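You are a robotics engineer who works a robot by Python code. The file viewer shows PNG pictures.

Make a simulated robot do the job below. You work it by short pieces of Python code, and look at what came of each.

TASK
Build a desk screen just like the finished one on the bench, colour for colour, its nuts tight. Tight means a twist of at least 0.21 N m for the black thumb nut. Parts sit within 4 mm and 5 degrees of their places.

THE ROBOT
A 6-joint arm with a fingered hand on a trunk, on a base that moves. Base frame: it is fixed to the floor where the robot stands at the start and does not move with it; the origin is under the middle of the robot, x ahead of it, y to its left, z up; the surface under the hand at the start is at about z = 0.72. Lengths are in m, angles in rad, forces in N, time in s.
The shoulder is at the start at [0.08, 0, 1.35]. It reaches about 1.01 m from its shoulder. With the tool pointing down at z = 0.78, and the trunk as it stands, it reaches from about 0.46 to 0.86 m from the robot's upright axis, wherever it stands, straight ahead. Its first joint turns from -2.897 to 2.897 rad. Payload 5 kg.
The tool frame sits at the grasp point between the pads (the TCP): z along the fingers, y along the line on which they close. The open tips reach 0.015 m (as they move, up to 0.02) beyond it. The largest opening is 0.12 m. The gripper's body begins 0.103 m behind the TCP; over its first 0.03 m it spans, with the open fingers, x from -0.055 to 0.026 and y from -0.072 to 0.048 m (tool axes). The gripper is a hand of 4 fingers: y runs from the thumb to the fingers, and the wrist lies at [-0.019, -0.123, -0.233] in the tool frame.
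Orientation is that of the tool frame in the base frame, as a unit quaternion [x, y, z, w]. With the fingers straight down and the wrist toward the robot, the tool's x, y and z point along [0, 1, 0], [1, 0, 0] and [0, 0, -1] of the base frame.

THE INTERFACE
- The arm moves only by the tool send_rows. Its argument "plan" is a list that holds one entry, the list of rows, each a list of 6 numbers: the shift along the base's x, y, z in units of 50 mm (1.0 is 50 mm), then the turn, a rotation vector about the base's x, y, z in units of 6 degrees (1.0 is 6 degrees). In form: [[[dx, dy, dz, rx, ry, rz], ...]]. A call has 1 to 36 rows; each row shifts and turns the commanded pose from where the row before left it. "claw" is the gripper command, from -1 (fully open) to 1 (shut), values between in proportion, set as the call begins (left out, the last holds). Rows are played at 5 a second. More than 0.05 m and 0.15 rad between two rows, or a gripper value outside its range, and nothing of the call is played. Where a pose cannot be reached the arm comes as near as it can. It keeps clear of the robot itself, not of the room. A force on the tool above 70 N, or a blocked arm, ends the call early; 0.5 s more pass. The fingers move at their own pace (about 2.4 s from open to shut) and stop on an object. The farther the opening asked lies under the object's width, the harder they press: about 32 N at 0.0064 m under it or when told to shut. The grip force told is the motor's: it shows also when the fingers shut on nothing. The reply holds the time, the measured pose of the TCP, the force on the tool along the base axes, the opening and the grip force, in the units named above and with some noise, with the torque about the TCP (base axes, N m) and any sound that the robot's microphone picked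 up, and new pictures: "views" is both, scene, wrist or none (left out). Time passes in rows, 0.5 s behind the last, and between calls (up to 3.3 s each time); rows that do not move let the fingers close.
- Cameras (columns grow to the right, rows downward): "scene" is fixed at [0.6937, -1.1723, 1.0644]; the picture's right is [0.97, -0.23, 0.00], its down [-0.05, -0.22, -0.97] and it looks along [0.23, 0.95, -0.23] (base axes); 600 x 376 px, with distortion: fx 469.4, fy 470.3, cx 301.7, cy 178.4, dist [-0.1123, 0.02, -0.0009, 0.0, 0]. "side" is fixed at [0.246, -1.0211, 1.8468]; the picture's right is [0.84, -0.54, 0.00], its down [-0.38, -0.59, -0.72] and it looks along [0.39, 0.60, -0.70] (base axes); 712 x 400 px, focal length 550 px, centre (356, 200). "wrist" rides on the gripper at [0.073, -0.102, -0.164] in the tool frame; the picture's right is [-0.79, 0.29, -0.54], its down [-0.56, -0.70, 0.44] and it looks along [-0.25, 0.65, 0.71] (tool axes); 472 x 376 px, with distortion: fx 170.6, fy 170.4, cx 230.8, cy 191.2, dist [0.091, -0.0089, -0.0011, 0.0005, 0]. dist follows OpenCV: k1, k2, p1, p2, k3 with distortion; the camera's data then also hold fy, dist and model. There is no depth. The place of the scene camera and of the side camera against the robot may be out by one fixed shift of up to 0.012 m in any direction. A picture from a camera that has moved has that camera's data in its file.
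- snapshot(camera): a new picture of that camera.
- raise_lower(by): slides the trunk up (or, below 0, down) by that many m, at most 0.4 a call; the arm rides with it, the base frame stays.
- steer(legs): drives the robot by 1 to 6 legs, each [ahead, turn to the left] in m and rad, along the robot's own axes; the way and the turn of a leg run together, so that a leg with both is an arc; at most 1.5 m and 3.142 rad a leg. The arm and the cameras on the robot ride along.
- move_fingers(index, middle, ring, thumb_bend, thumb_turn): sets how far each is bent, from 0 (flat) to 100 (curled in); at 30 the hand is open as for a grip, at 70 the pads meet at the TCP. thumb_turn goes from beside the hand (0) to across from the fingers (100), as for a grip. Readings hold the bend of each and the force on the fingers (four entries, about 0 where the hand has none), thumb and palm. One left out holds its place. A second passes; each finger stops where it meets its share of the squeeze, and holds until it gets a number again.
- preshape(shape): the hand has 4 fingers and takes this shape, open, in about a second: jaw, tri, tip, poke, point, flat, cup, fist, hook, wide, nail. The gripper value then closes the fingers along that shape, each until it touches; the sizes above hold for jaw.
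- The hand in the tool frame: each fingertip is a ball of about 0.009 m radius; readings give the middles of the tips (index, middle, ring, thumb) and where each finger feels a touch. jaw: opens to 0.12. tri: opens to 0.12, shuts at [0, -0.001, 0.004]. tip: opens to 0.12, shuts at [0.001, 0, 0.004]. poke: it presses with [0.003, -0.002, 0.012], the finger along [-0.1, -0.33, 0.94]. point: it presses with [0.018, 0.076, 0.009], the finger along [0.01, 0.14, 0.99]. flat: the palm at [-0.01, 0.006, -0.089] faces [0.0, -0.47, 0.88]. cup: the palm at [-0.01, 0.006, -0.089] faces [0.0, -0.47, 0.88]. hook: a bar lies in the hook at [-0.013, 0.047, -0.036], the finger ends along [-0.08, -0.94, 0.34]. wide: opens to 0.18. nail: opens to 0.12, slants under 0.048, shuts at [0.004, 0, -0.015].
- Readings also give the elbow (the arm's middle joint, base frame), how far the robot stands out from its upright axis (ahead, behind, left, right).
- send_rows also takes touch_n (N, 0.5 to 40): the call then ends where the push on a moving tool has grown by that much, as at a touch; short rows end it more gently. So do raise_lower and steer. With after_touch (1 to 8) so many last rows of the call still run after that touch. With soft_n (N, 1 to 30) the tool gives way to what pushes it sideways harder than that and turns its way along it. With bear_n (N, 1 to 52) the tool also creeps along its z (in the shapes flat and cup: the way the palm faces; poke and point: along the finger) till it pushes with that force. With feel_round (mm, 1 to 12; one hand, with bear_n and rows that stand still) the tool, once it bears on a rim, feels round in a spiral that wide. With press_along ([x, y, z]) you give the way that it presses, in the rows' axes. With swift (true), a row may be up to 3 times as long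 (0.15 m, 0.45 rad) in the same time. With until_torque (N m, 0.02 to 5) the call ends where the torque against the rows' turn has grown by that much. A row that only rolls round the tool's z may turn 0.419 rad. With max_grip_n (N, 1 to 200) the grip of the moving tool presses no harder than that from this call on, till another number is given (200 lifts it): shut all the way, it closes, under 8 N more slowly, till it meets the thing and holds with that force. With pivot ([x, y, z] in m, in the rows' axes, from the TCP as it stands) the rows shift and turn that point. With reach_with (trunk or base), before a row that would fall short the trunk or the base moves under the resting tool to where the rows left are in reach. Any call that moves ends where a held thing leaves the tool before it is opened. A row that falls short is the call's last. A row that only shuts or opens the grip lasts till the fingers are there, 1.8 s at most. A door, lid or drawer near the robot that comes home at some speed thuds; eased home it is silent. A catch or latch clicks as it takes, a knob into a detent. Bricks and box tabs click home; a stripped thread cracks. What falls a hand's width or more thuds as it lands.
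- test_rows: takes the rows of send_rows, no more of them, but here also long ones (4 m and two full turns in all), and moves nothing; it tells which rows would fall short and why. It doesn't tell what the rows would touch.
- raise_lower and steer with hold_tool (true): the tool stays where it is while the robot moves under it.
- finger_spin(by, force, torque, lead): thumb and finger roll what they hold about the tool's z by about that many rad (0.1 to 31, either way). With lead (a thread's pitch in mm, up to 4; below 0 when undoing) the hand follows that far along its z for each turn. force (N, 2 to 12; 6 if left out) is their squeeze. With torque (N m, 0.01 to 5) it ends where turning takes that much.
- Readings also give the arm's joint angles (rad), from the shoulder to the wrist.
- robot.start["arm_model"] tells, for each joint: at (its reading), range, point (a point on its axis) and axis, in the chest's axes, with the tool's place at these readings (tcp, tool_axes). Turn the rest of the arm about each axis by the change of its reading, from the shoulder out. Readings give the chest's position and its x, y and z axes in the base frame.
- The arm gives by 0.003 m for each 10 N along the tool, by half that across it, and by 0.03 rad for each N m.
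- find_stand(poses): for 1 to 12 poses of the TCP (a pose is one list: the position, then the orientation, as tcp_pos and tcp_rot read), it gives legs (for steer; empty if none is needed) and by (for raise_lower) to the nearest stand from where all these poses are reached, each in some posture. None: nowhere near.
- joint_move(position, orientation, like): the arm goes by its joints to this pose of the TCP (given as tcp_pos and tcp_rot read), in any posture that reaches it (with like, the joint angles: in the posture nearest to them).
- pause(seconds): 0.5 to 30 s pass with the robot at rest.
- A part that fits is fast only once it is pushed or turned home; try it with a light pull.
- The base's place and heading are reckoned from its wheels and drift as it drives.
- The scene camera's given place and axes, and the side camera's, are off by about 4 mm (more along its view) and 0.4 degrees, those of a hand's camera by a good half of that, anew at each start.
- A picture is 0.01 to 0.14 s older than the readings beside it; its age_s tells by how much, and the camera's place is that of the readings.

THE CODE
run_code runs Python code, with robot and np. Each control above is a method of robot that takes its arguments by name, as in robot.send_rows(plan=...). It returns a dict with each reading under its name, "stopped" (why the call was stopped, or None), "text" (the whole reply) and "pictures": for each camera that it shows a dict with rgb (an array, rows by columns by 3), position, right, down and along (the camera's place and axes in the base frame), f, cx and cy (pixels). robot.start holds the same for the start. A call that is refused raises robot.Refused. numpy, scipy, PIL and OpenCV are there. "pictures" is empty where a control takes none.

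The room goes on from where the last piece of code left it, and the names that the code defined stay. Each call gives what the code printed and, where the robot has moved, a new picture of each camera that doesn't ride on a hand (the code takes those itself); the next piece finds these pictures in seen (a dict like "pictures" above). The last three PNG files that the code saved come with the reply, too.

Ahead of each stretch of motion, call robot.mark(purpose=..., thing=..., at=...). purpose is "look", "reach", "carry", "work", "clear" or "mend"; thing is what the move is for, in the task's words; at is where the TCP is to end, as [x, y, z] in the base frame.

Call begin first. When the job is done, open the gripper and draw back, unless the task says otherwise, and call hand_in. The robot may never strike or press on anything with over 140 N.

Request:
begin()

```text
The code runs in /workdir/runs/start0.
t: 0.0
tcp_pos: [0.5884, -0.0859, 1.034]
tcp_rot: [0.707, 0.707, 0.0, 0.0]
wrist_force: [0.5, 0.1, -0.3]
ft_torque: [-0.02, -0.02, -0.02]
gripper_width: 0.1197
finger_force: 0.0
shape: jaw
bend: [30.0, 30.0, 30.0, 30.0, 97.0]
finger forces: [0.0, 0.0, 0.0, 0.0, 0.1, 0.1]
fingertips: [[0.008, 0.0673, 0.0039], [-0.0144, 0.0691, 0.0059], [-0.0363, 0.0687, -0.0007], [0.0001, -0.0685, 0.0018]]
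joint angles: [0.264, 0.407, 0.0, 2.211, 0.173, -1.983, -0.143]
elbow: [0.27, -0.0516, 0.9924]
trunk travel left (down, up): [-0.629, 0.211]
robot x, y, heading: [-0.0013, 0.0016, 0.001]
stands out: [0.681, 0.296, 0.338, 0.338]
chest position: [0.0005, 0.0003, 1.3507]
chest axes: [[1.0, 0.0, -0.0001], [0.0, 1.0, 0.0], [0.0001, 0.0, 1.0]]
at 0 s; pictures: scene, side
```

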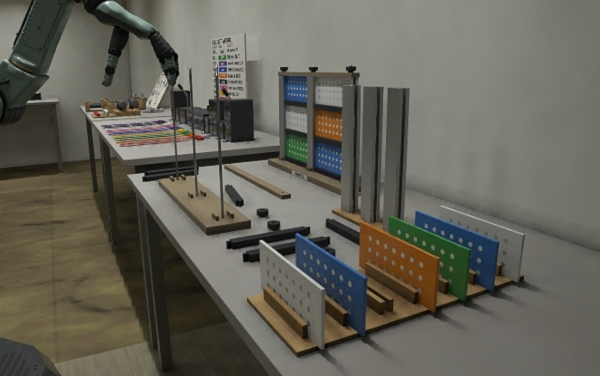

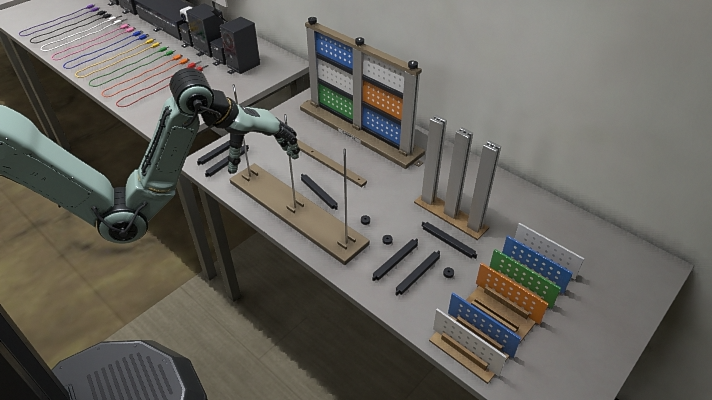

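```python
import numpy as np, cv2, json
from PIL import Image
s=robot.start
print({k:v for k,v in s.items() if k not in('pictures','text')})
for k,p in s['pictures'].items():
    print(k,{a:(b if a!='rgb' else b.shape) for a,b in p.items()})
def up(rgb,box,sc,name):
    x0,y0,x1,y1=box
    im=Image.fromarray(rgb).crop(box).resize((int((x1-x0)*sc),int((y1-y0)*sc)),Image.LANCZOS); im.save(name)
w=robot.snapshot(camera='wrist')
print(w.keys()); print(w['text'])
Image.fromarray(w['pictures']['wrist']['rgb']).resize((1416,1128),Image.LANCZOS).save('w.png')
up(s['pictures']['scene']['rgb'],(120,30,540,370),3.5,'a.png')
up(s['pictures']['side']['rgb'],(180,0,620,400),3.3,'b.png')
```

```text
{'stopped': None, 't': 0.0, 'tcp_pos': [0.5884, -0.0859, 1.034], 'tcp_rot': [0.707, 0.707, 0.0, 0.0], 'wrist_force': [0.5, 0.1, -0.3], 'ft_torque': [-0.02, -0.02, -0.02], 'gripper_width': 0.1197, 'finger_force': 0.0, 'shape': 'jaw', 'bend': [30.0, 30.0, 30.0, 30.0, 97.0], 'finger forces': [0.0, 0.0, 0.0, 0.0, 0.1, 0.1], 'fingertips': [[0.008, 0.0673, 0.0039], [-0.0144, 0.0691, 0.0059], [-0.0363, 0.0687, -0.0007], [0.0001, -0.0685, 0.0018]], 'joint angles': [0.264, 0.407, 0.0, 2.211, 0.173, -1.983, -0.143], 'elbow': [0.27, -0.0516, 0.9924], 'trunk travel left (down, up)': [-0.629, 0.211], 'robot x, y, heading': [-0.0013, 0.0016, 0.001], 'stands out': [0.681, 0.296, 0.338, 0.338], 'chest position': [0.0005, 0.0003, 1.3507], 'chest axes': [[1.0, 0.0, -0.0001], [0.0, 1.0, 0.0], [0.0001, 0.0, 1.0]], 'arm_model': {'at': [0.26442, 0.40631, 0.0, 2.21046, 0.17226, -1.98252, -0.14294], 'range': [[-2.86234, 2.86234], [-1.15192, 2.16421], [0.0, 0.0], [0.03491, 2.56563], [-2.86234, 2.86234], [-2.00713, 2.00713], [-3.00197, 3.00197]], 'point': [[0.0799, 0.0001, 0.1051], [0.0799, 0.0, 0.0001], [0.1265, -0.0126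, -0.1121], [0.2696, -0.0513, -0.3586], [0.3545, -0.0743, -0.2838], [0.4662, -0.1046, -0.0838], [0.5084, -0.1046, -0.1397]], 'axis': [[0.0001, 0.0, -1.0], [-0.2613, -0.9652, 0.0], [0.0, 0.0, 0.0], [-0.2613, -0.9652, 0.0], [0.4835, -0.1309, 0.8655], [-0.1142, -0.9897, -0.0859], [0.6019, -0.0002, -0.7986]], 'slides': [False, False, False, False, False, False, False], 'tcp': [0.5892, -0.0851, -0.3168], 'tool_axes': [[0.0004, 1.0, 0.0001], [1.0, -0.0004, 0.0001], [0.0001, 0.0001, -1.0]]}}
scene {'position': array([ 0.6937, -1.1723,  1.0644]), 'right': array([ 0.9728, -0.2317,  0.    ]), 'down': array([-0.0527, -0.2214, -0.9738]), 'along': array([ 0.2256,  0.9473, -0.2276]), 'f': 469.4, 'cx': 301.7, 'cy': 178.4, 'fy': 470.3, 'dist': array([-0.1123,  0.02  , -0.0009,  0.    ,  0.    ]), 'model': 'radial', 'age_s': 0.089, 'rgb': (376, 600, 3)}
wrist {'position': array([ 0.4887, -0.0112,  1.1971]), 'right': array([ 0.287 , -0.7896,  0.5423]), 'down': array([-0.7004, -0.5593, -0.4436]), 'along': array([ 0.6536, -0.2526, -0.7135]), 'f': 170.6, 'cx': 230.8, 'cy': 191.2, 'fy': 170.4, 'dist': array([ 0.091 , -0.0089, -0.0011,  0.0005,  0.    ]), 'model': 'radial', 'age_s': 0.034, 'rgb': (376, 472, 3)}
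side {'position': array([ 0.246 , -1.0211,  1.8468]), 'right': array([ 0.8398, -0.5429,  0.    ]), 'down': array([-0.3786, -0.5857, -0.7167]), 'along': array([ 0.3891,  0.6018, -0.6974]), 'f': 549.5, 'cx': 356.0, 'cy': 200.0, 'age_s': 0.104, 'rgb': (400, 712, 3)}
dict_keys(['stopped', 'text', 'taken', 'pictures'])
taken
at 0 s; pictures: w.png, a.png, b.png
```

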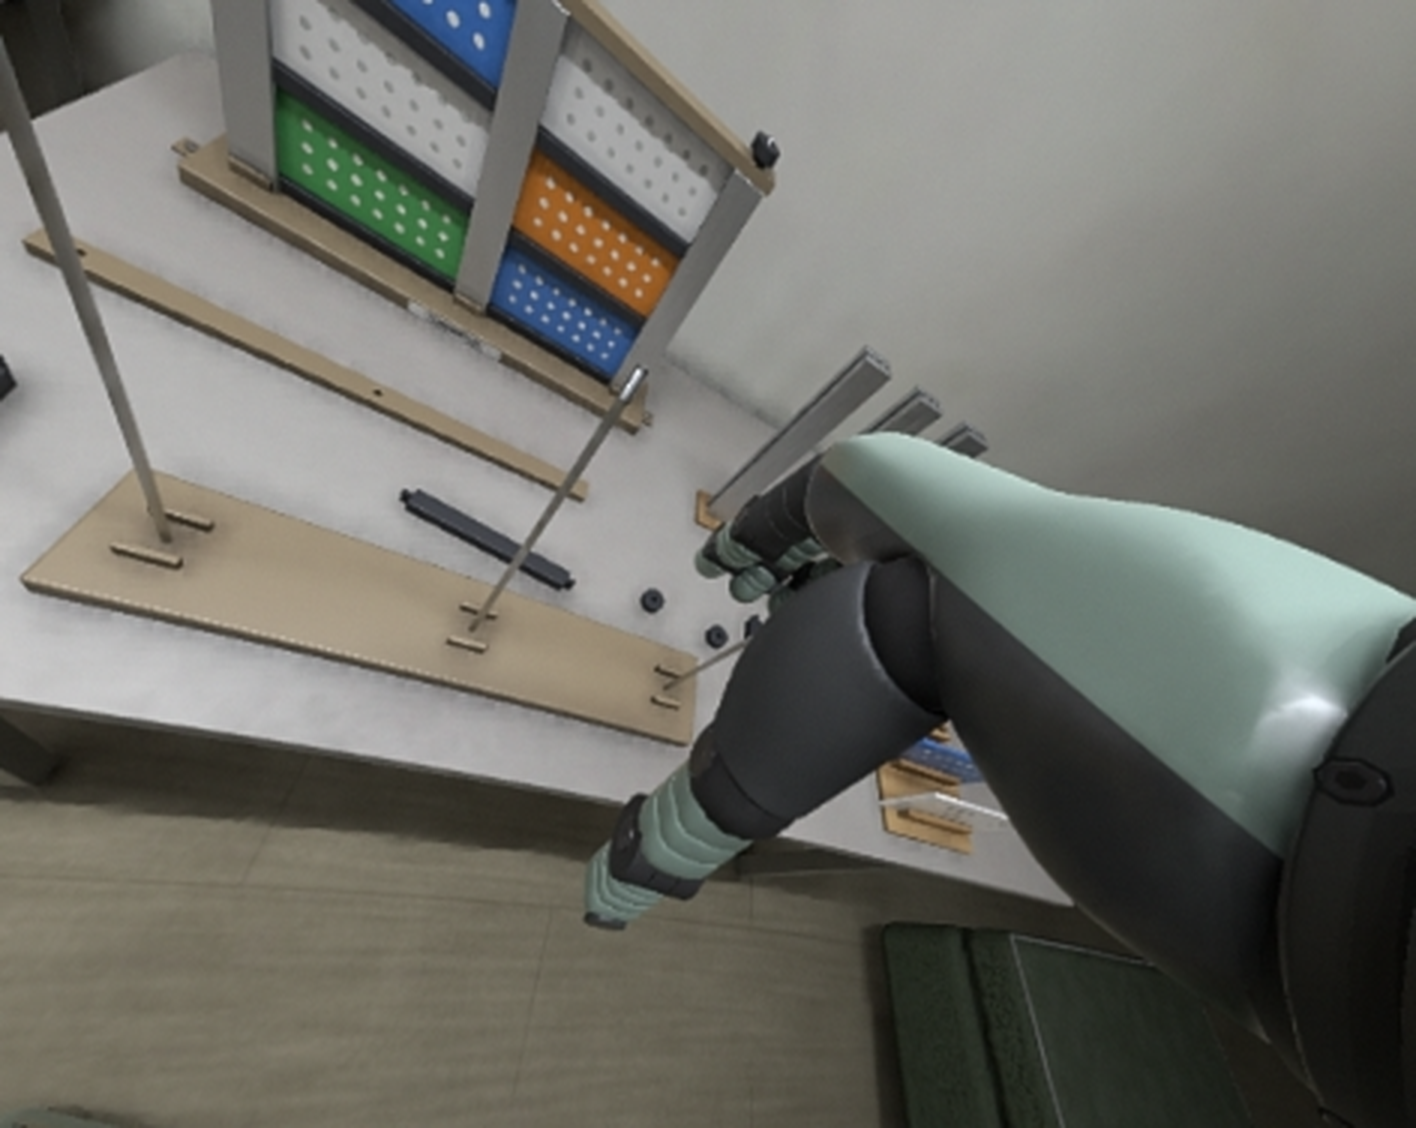

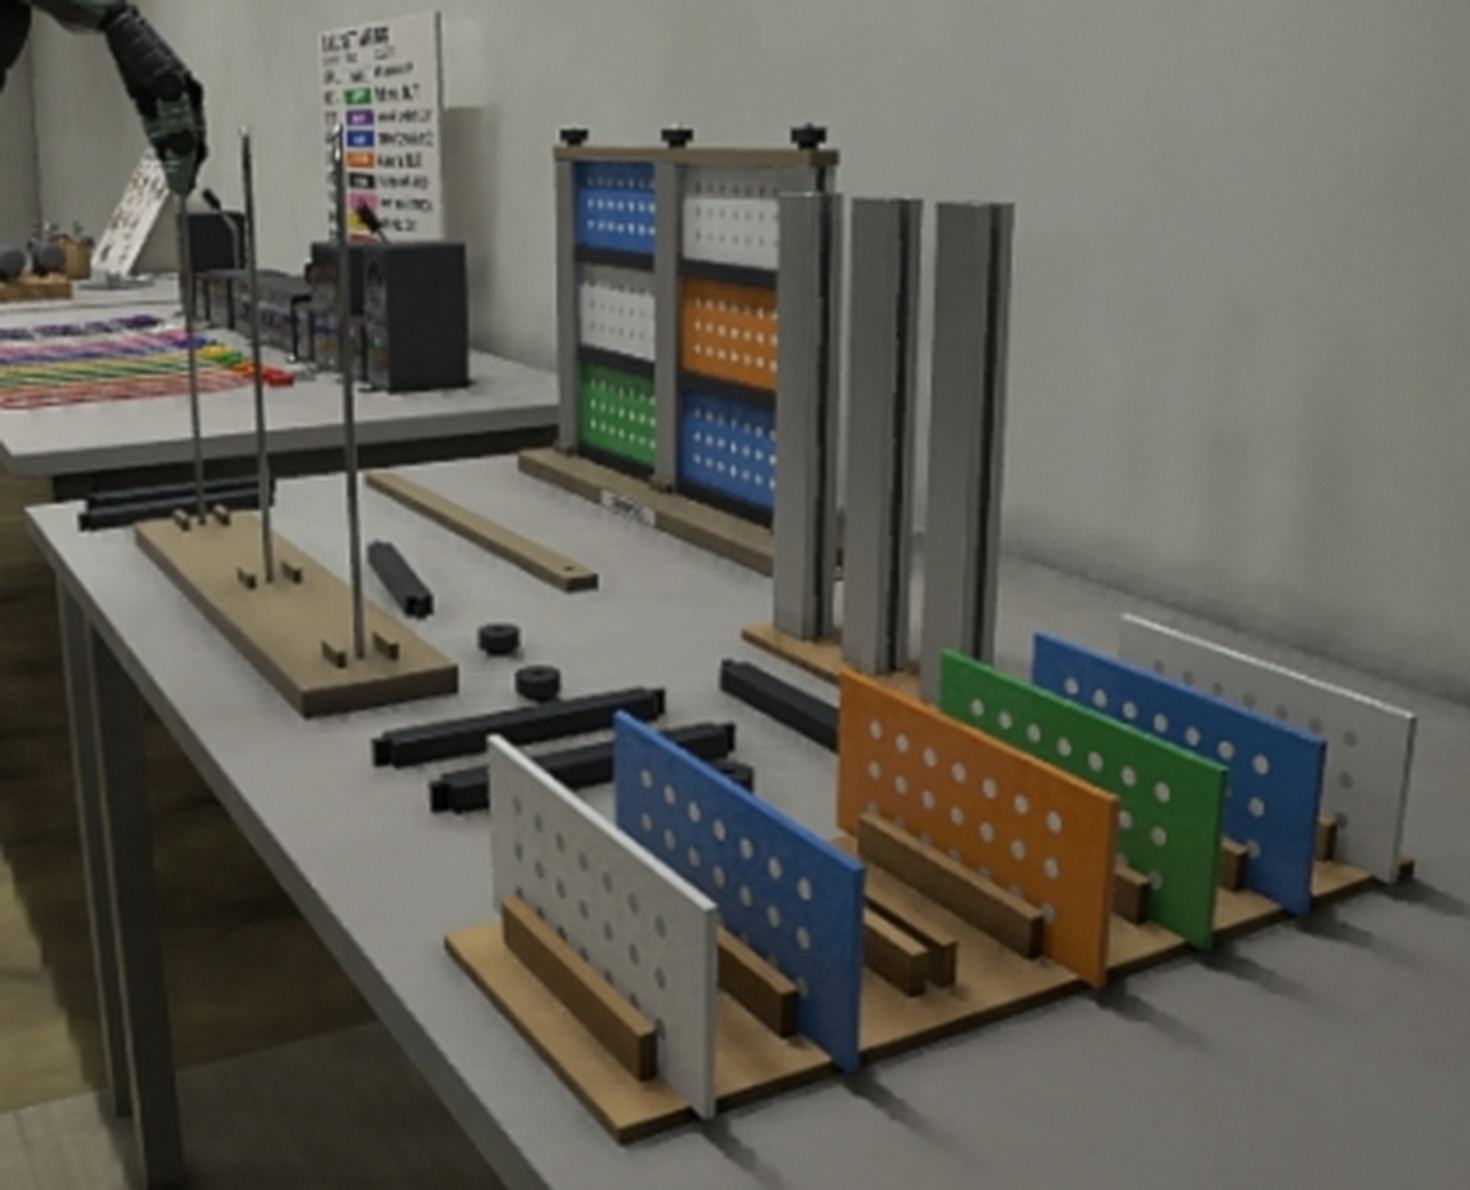

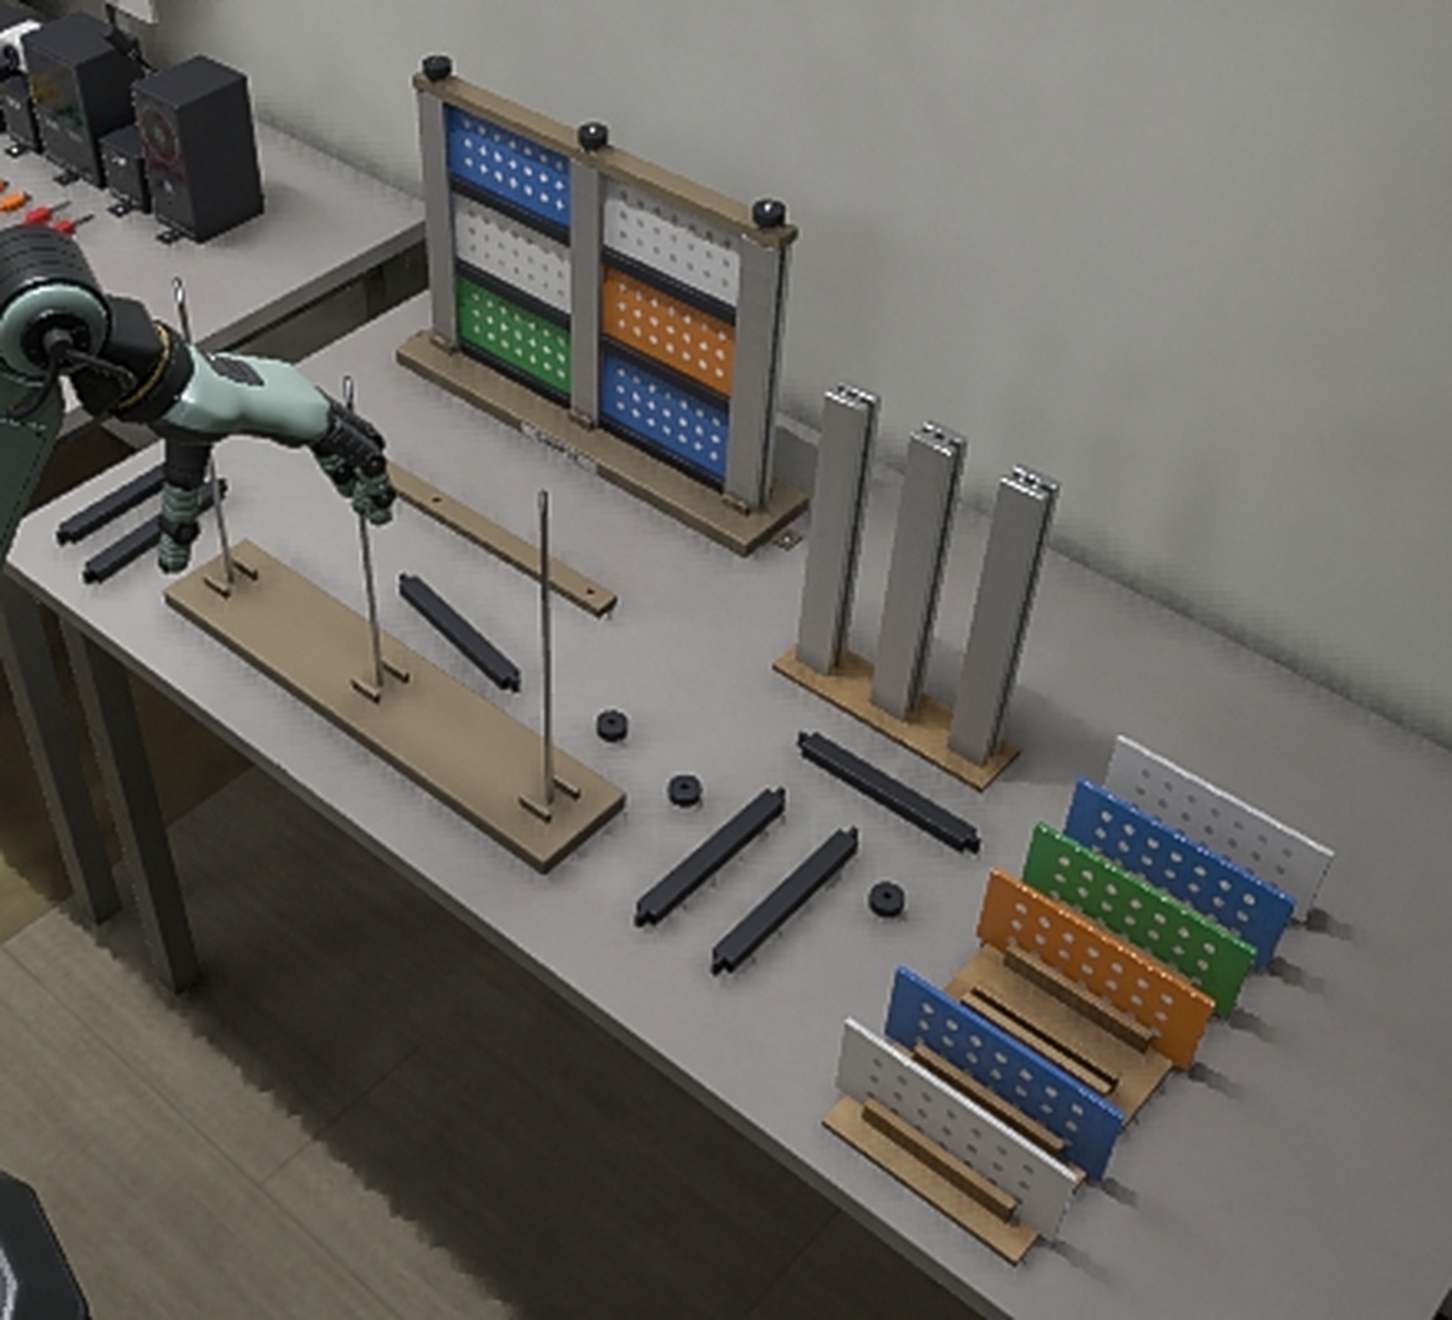

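```python
def avg(cam,n=8):
    ps=[robot.snapshot(camera=cam)['pictures'][cam] for _ in range(n)]
    p=dict(ps[-1]); p['rgb']=np.mean([q['rgb'].astype(np.float32) for q in ps],0)
    p['sd']=np.std([q['rgb'].astype(np.float32) for q in ps],0).mean()
    return p
import time
t0=time.time()
P0={c:avg(c,12) for c in('scene','side','wrist')}
print(time.time()-t0,[P0[c]['sd'] for c in P0])
from PIL import ImageDraw
def crop(p,box,sc,name=None,gamma=1.0,pts=None,grid=True,lines=None):
    rgb=p['rgb'] if isinstance(p,dict) else p
    x0,y0,x1,y1=box
    a=np.clip(np.asarray(rgb,np.float32)/255,0,1)**gamma*255
    M=np.array([[1/sc,0,x0+0.5/sc-0.5],[0,1/sc,y0+0.5/sc-0.5]])
    o=cv2.warpAffine(a,M,(int((x1-x0)*sc),int((y1-y0)*sc)),flags=cv2.INTER_CUBIC|cv2.WARP_INVERSE_MAP)
    im=Image.fromarray(np.clip(o,0,255).astype(np.uint8)); d=ImageDraw.Draw(im)
    T=lambda u,v:((u-x0+0.5)*sc-0.5,(v-y0+0.5)*sc-0.5)
    if grid:
        st=10 if sc>=5 else 20
        if sc>=14: st=5
        for u in range((x0//st+1)*st,x1,st):
            X,_=T(u,0); d.line([(X,0),(X,8)],fill=(255,255,0)); d.text((X+2,8),str(u),fill=(255,255,0))
        for v in range((y0//st+1)*st,y1,st):
            _,Y=T(0,v); d.line([(0,Y),(8,Y)],fill=(255,255,0)); d.text((10,Y-5),str(v),fill=(255,255,0))
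    if lines is not None:
        for L in lines:
            d.line([T(*q) for q in L],fill=(255,0,0),width=1)
    if pts is not None:
        for q in pts:
            X,Y=T(*q); d.line([(X-4,Y),(X+4,Y)],fill=(0,255,0)); d.line([(X,Y-4),(X,Y+4)],fill=(0,255,0))
    if name: im.save(name)
    return im
crop(P0['side'],(290,10,435,175),8,'a.png',0.8)
crop(P0['side'],(405,105,515,245),9,'b.png',0.8)
crop(P0['scene'],(260,55,420,245),7,'c.png',0.7)
```

```text
12.966431617736816 [np.float32(0.7165278), np.float32(0.71634114), np.float32(4.711074)]
at 0 s; pictures: a.png, b.png, c.png
```

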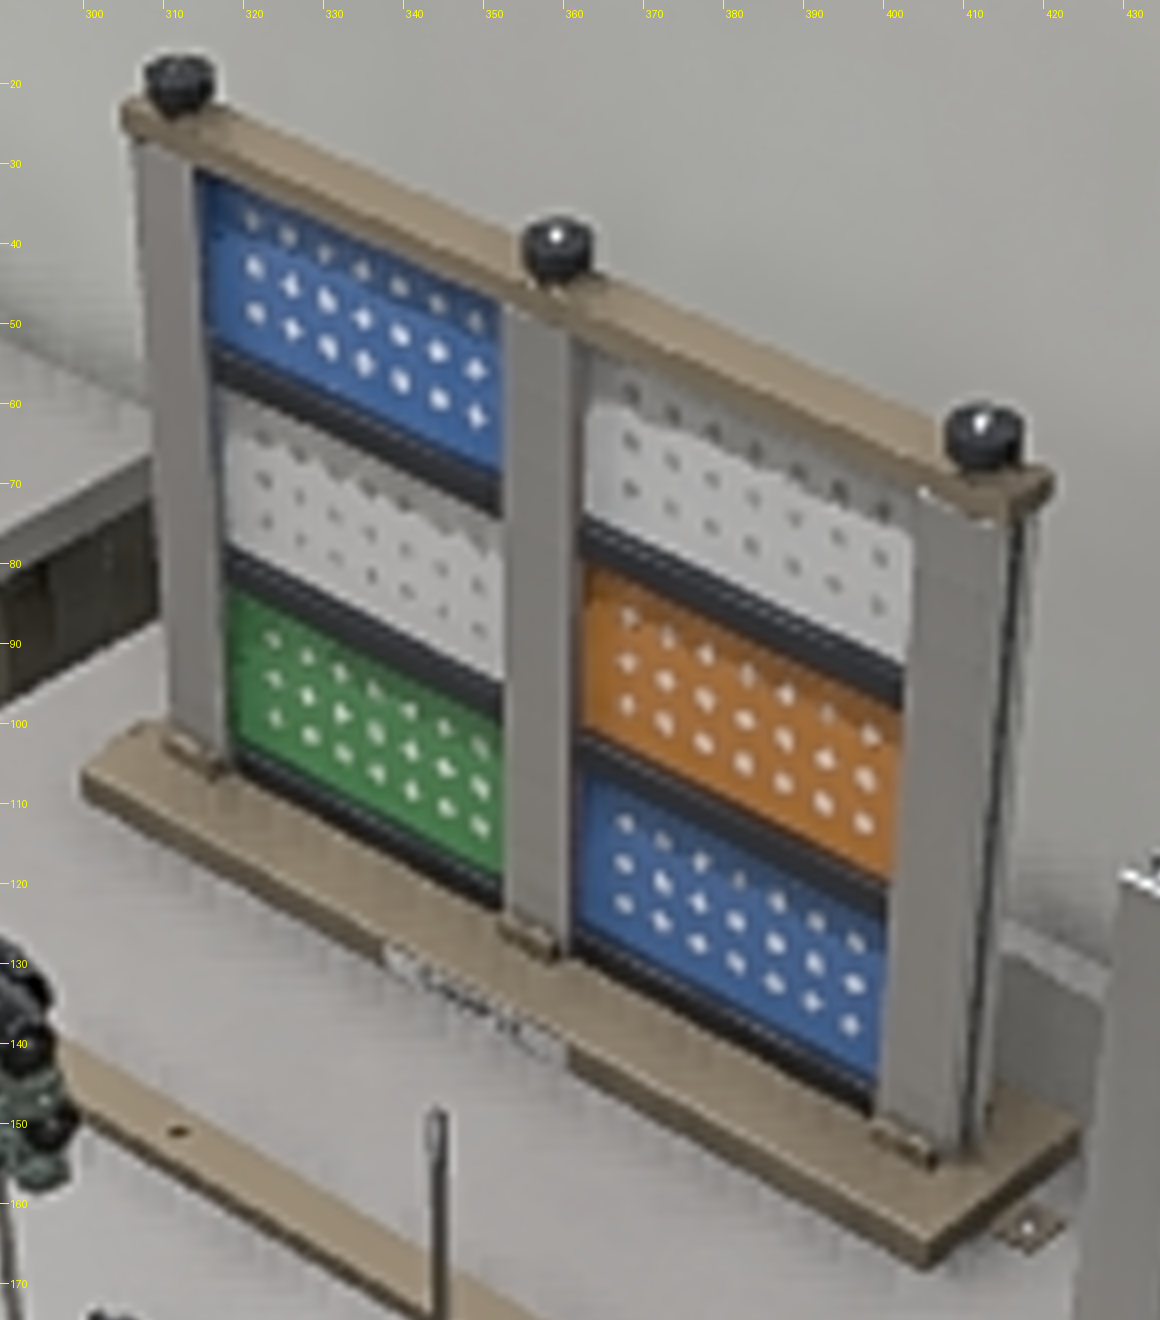

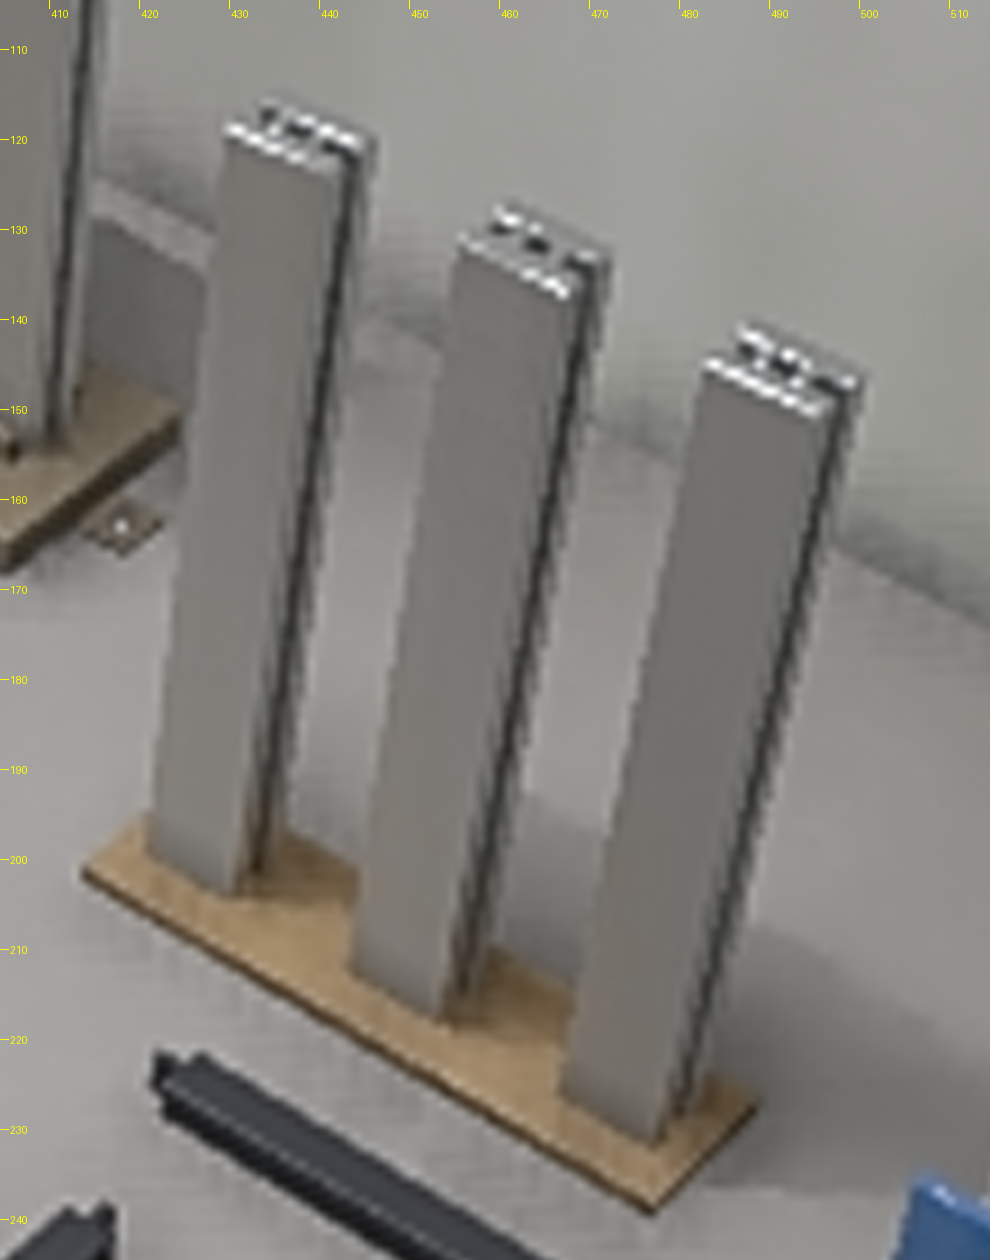

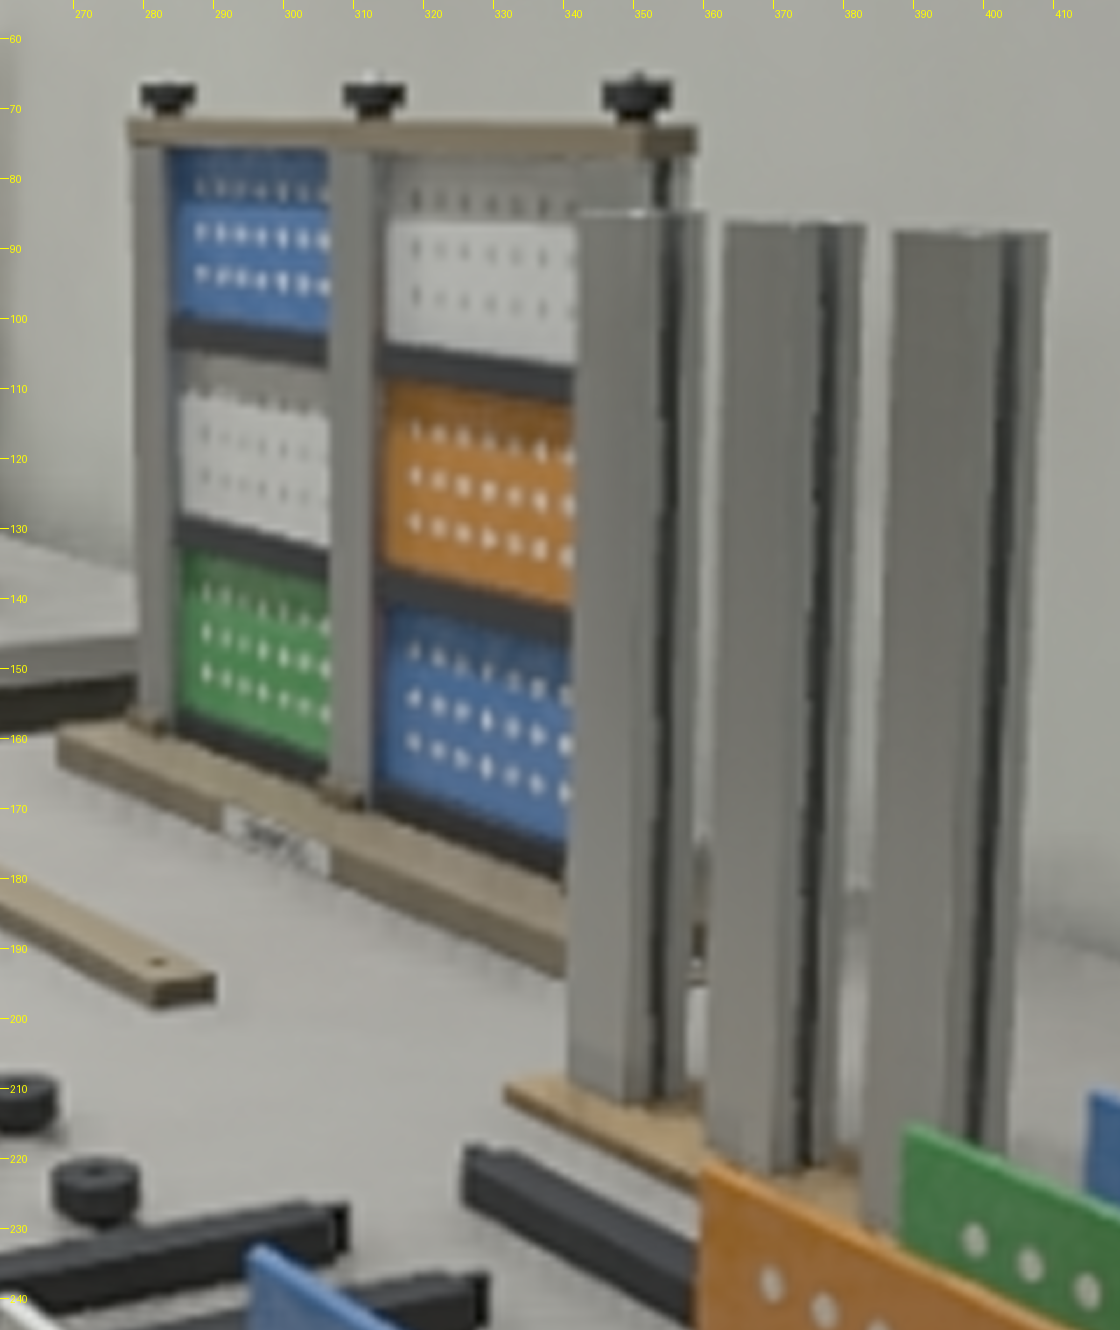

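```python
crop(P0['scene'],(130,55,290,245),7,'a.png',0.7)
crop(P0['scene'],(215,195,375,285),9,'b.png',0.6)
crop(P0['side'],(335,200,485,305),9,'c.png',0.7)
```

```text
at 0 s; pictures: a.png, b.png, c.png
```

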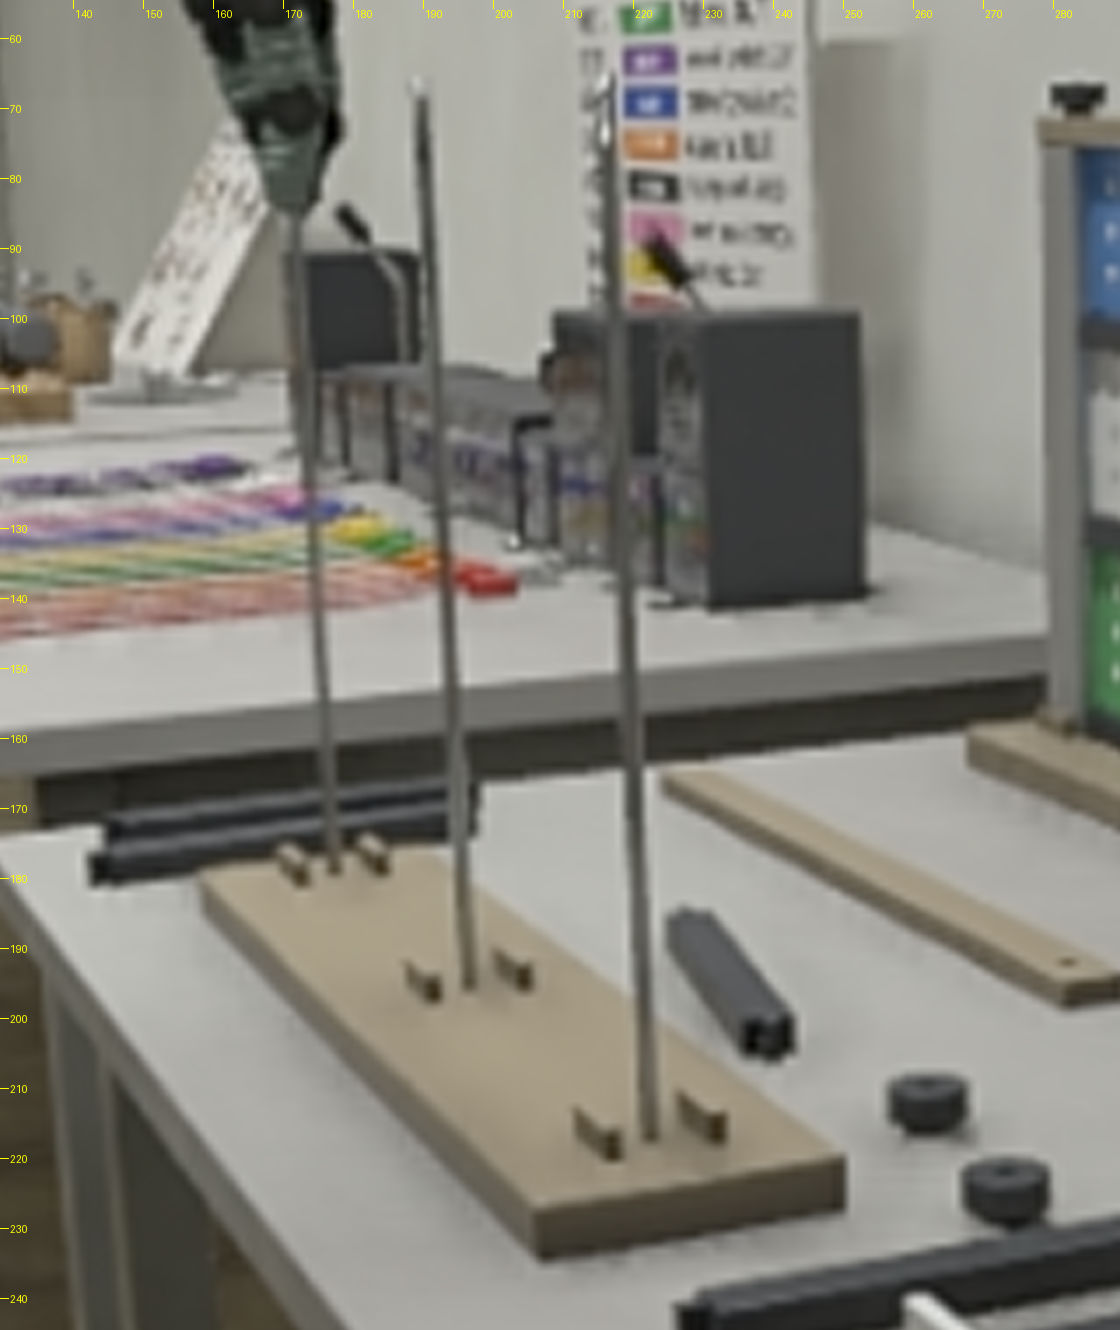

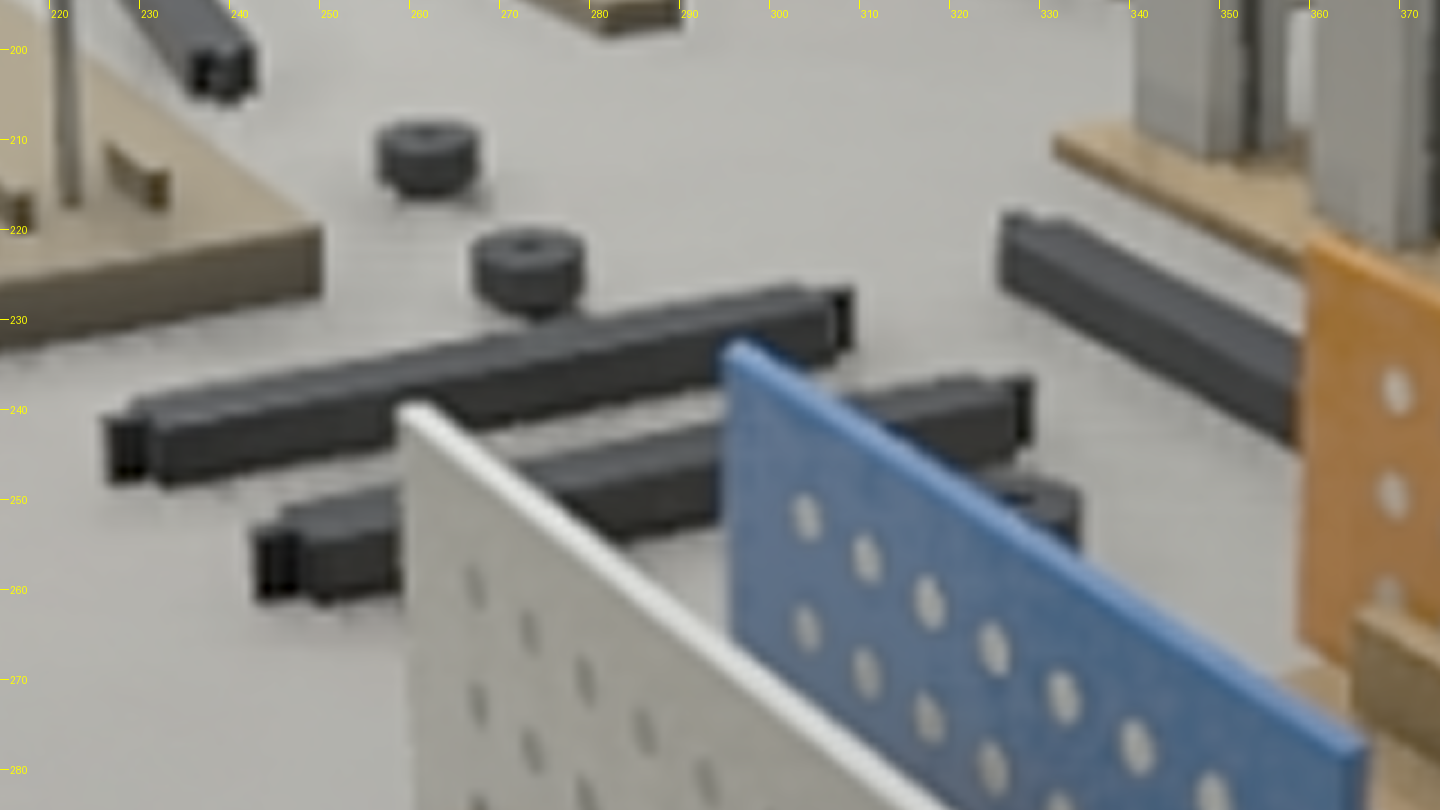

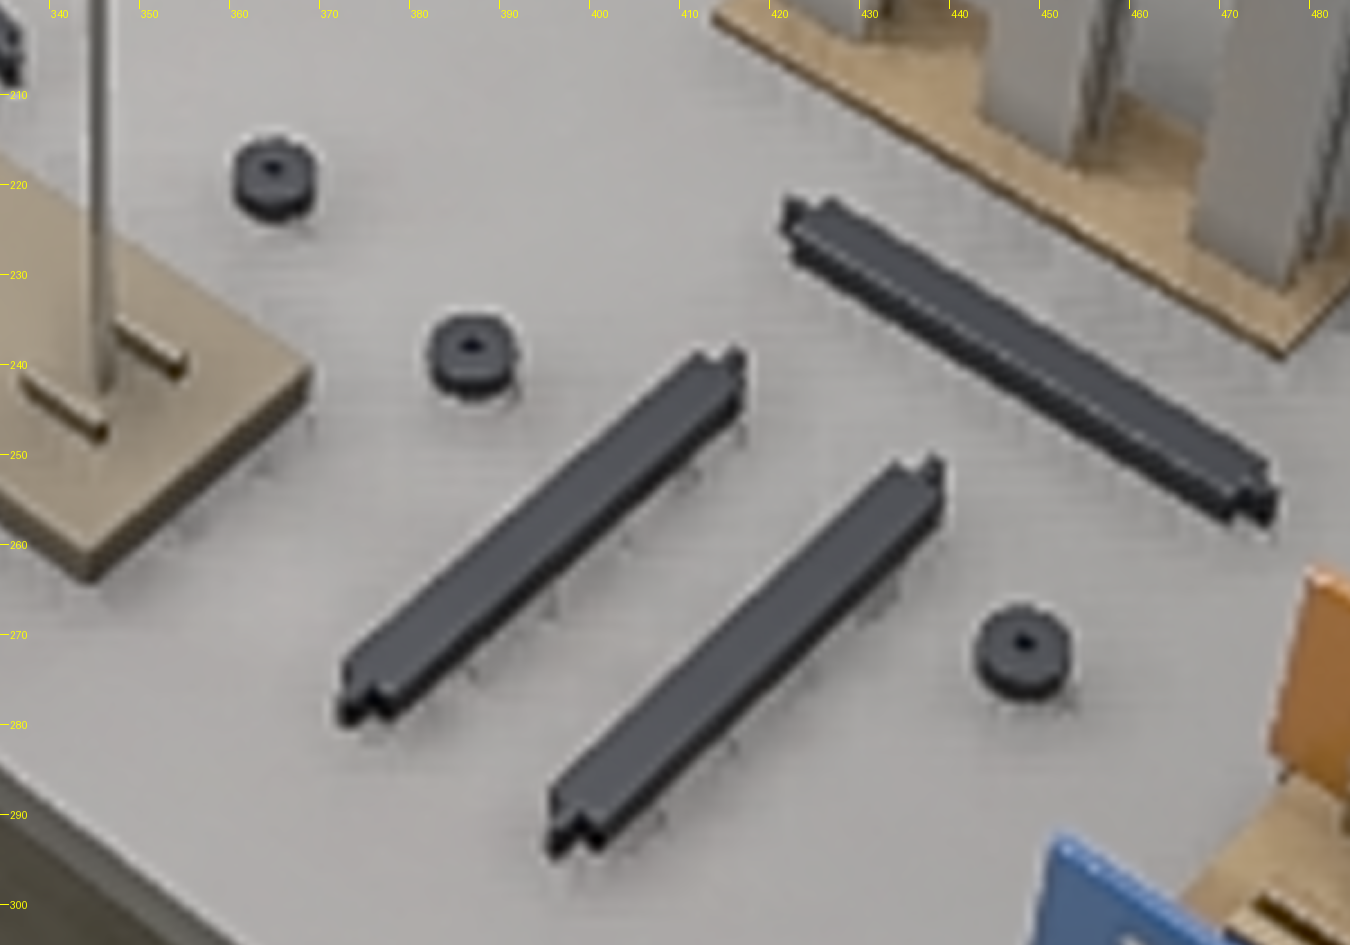

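```python
crop(P0['side'],(420,215,595,390),7,'a.png',0.8)
crop(P0['scene'],(240,195,535,365),5,'b.png',0.7)
crop(P0['side'],(185,75,375,270),7,'c.png',0.7)
```

```text
at 0 s; pictures: a.png, b.png, c.png
```

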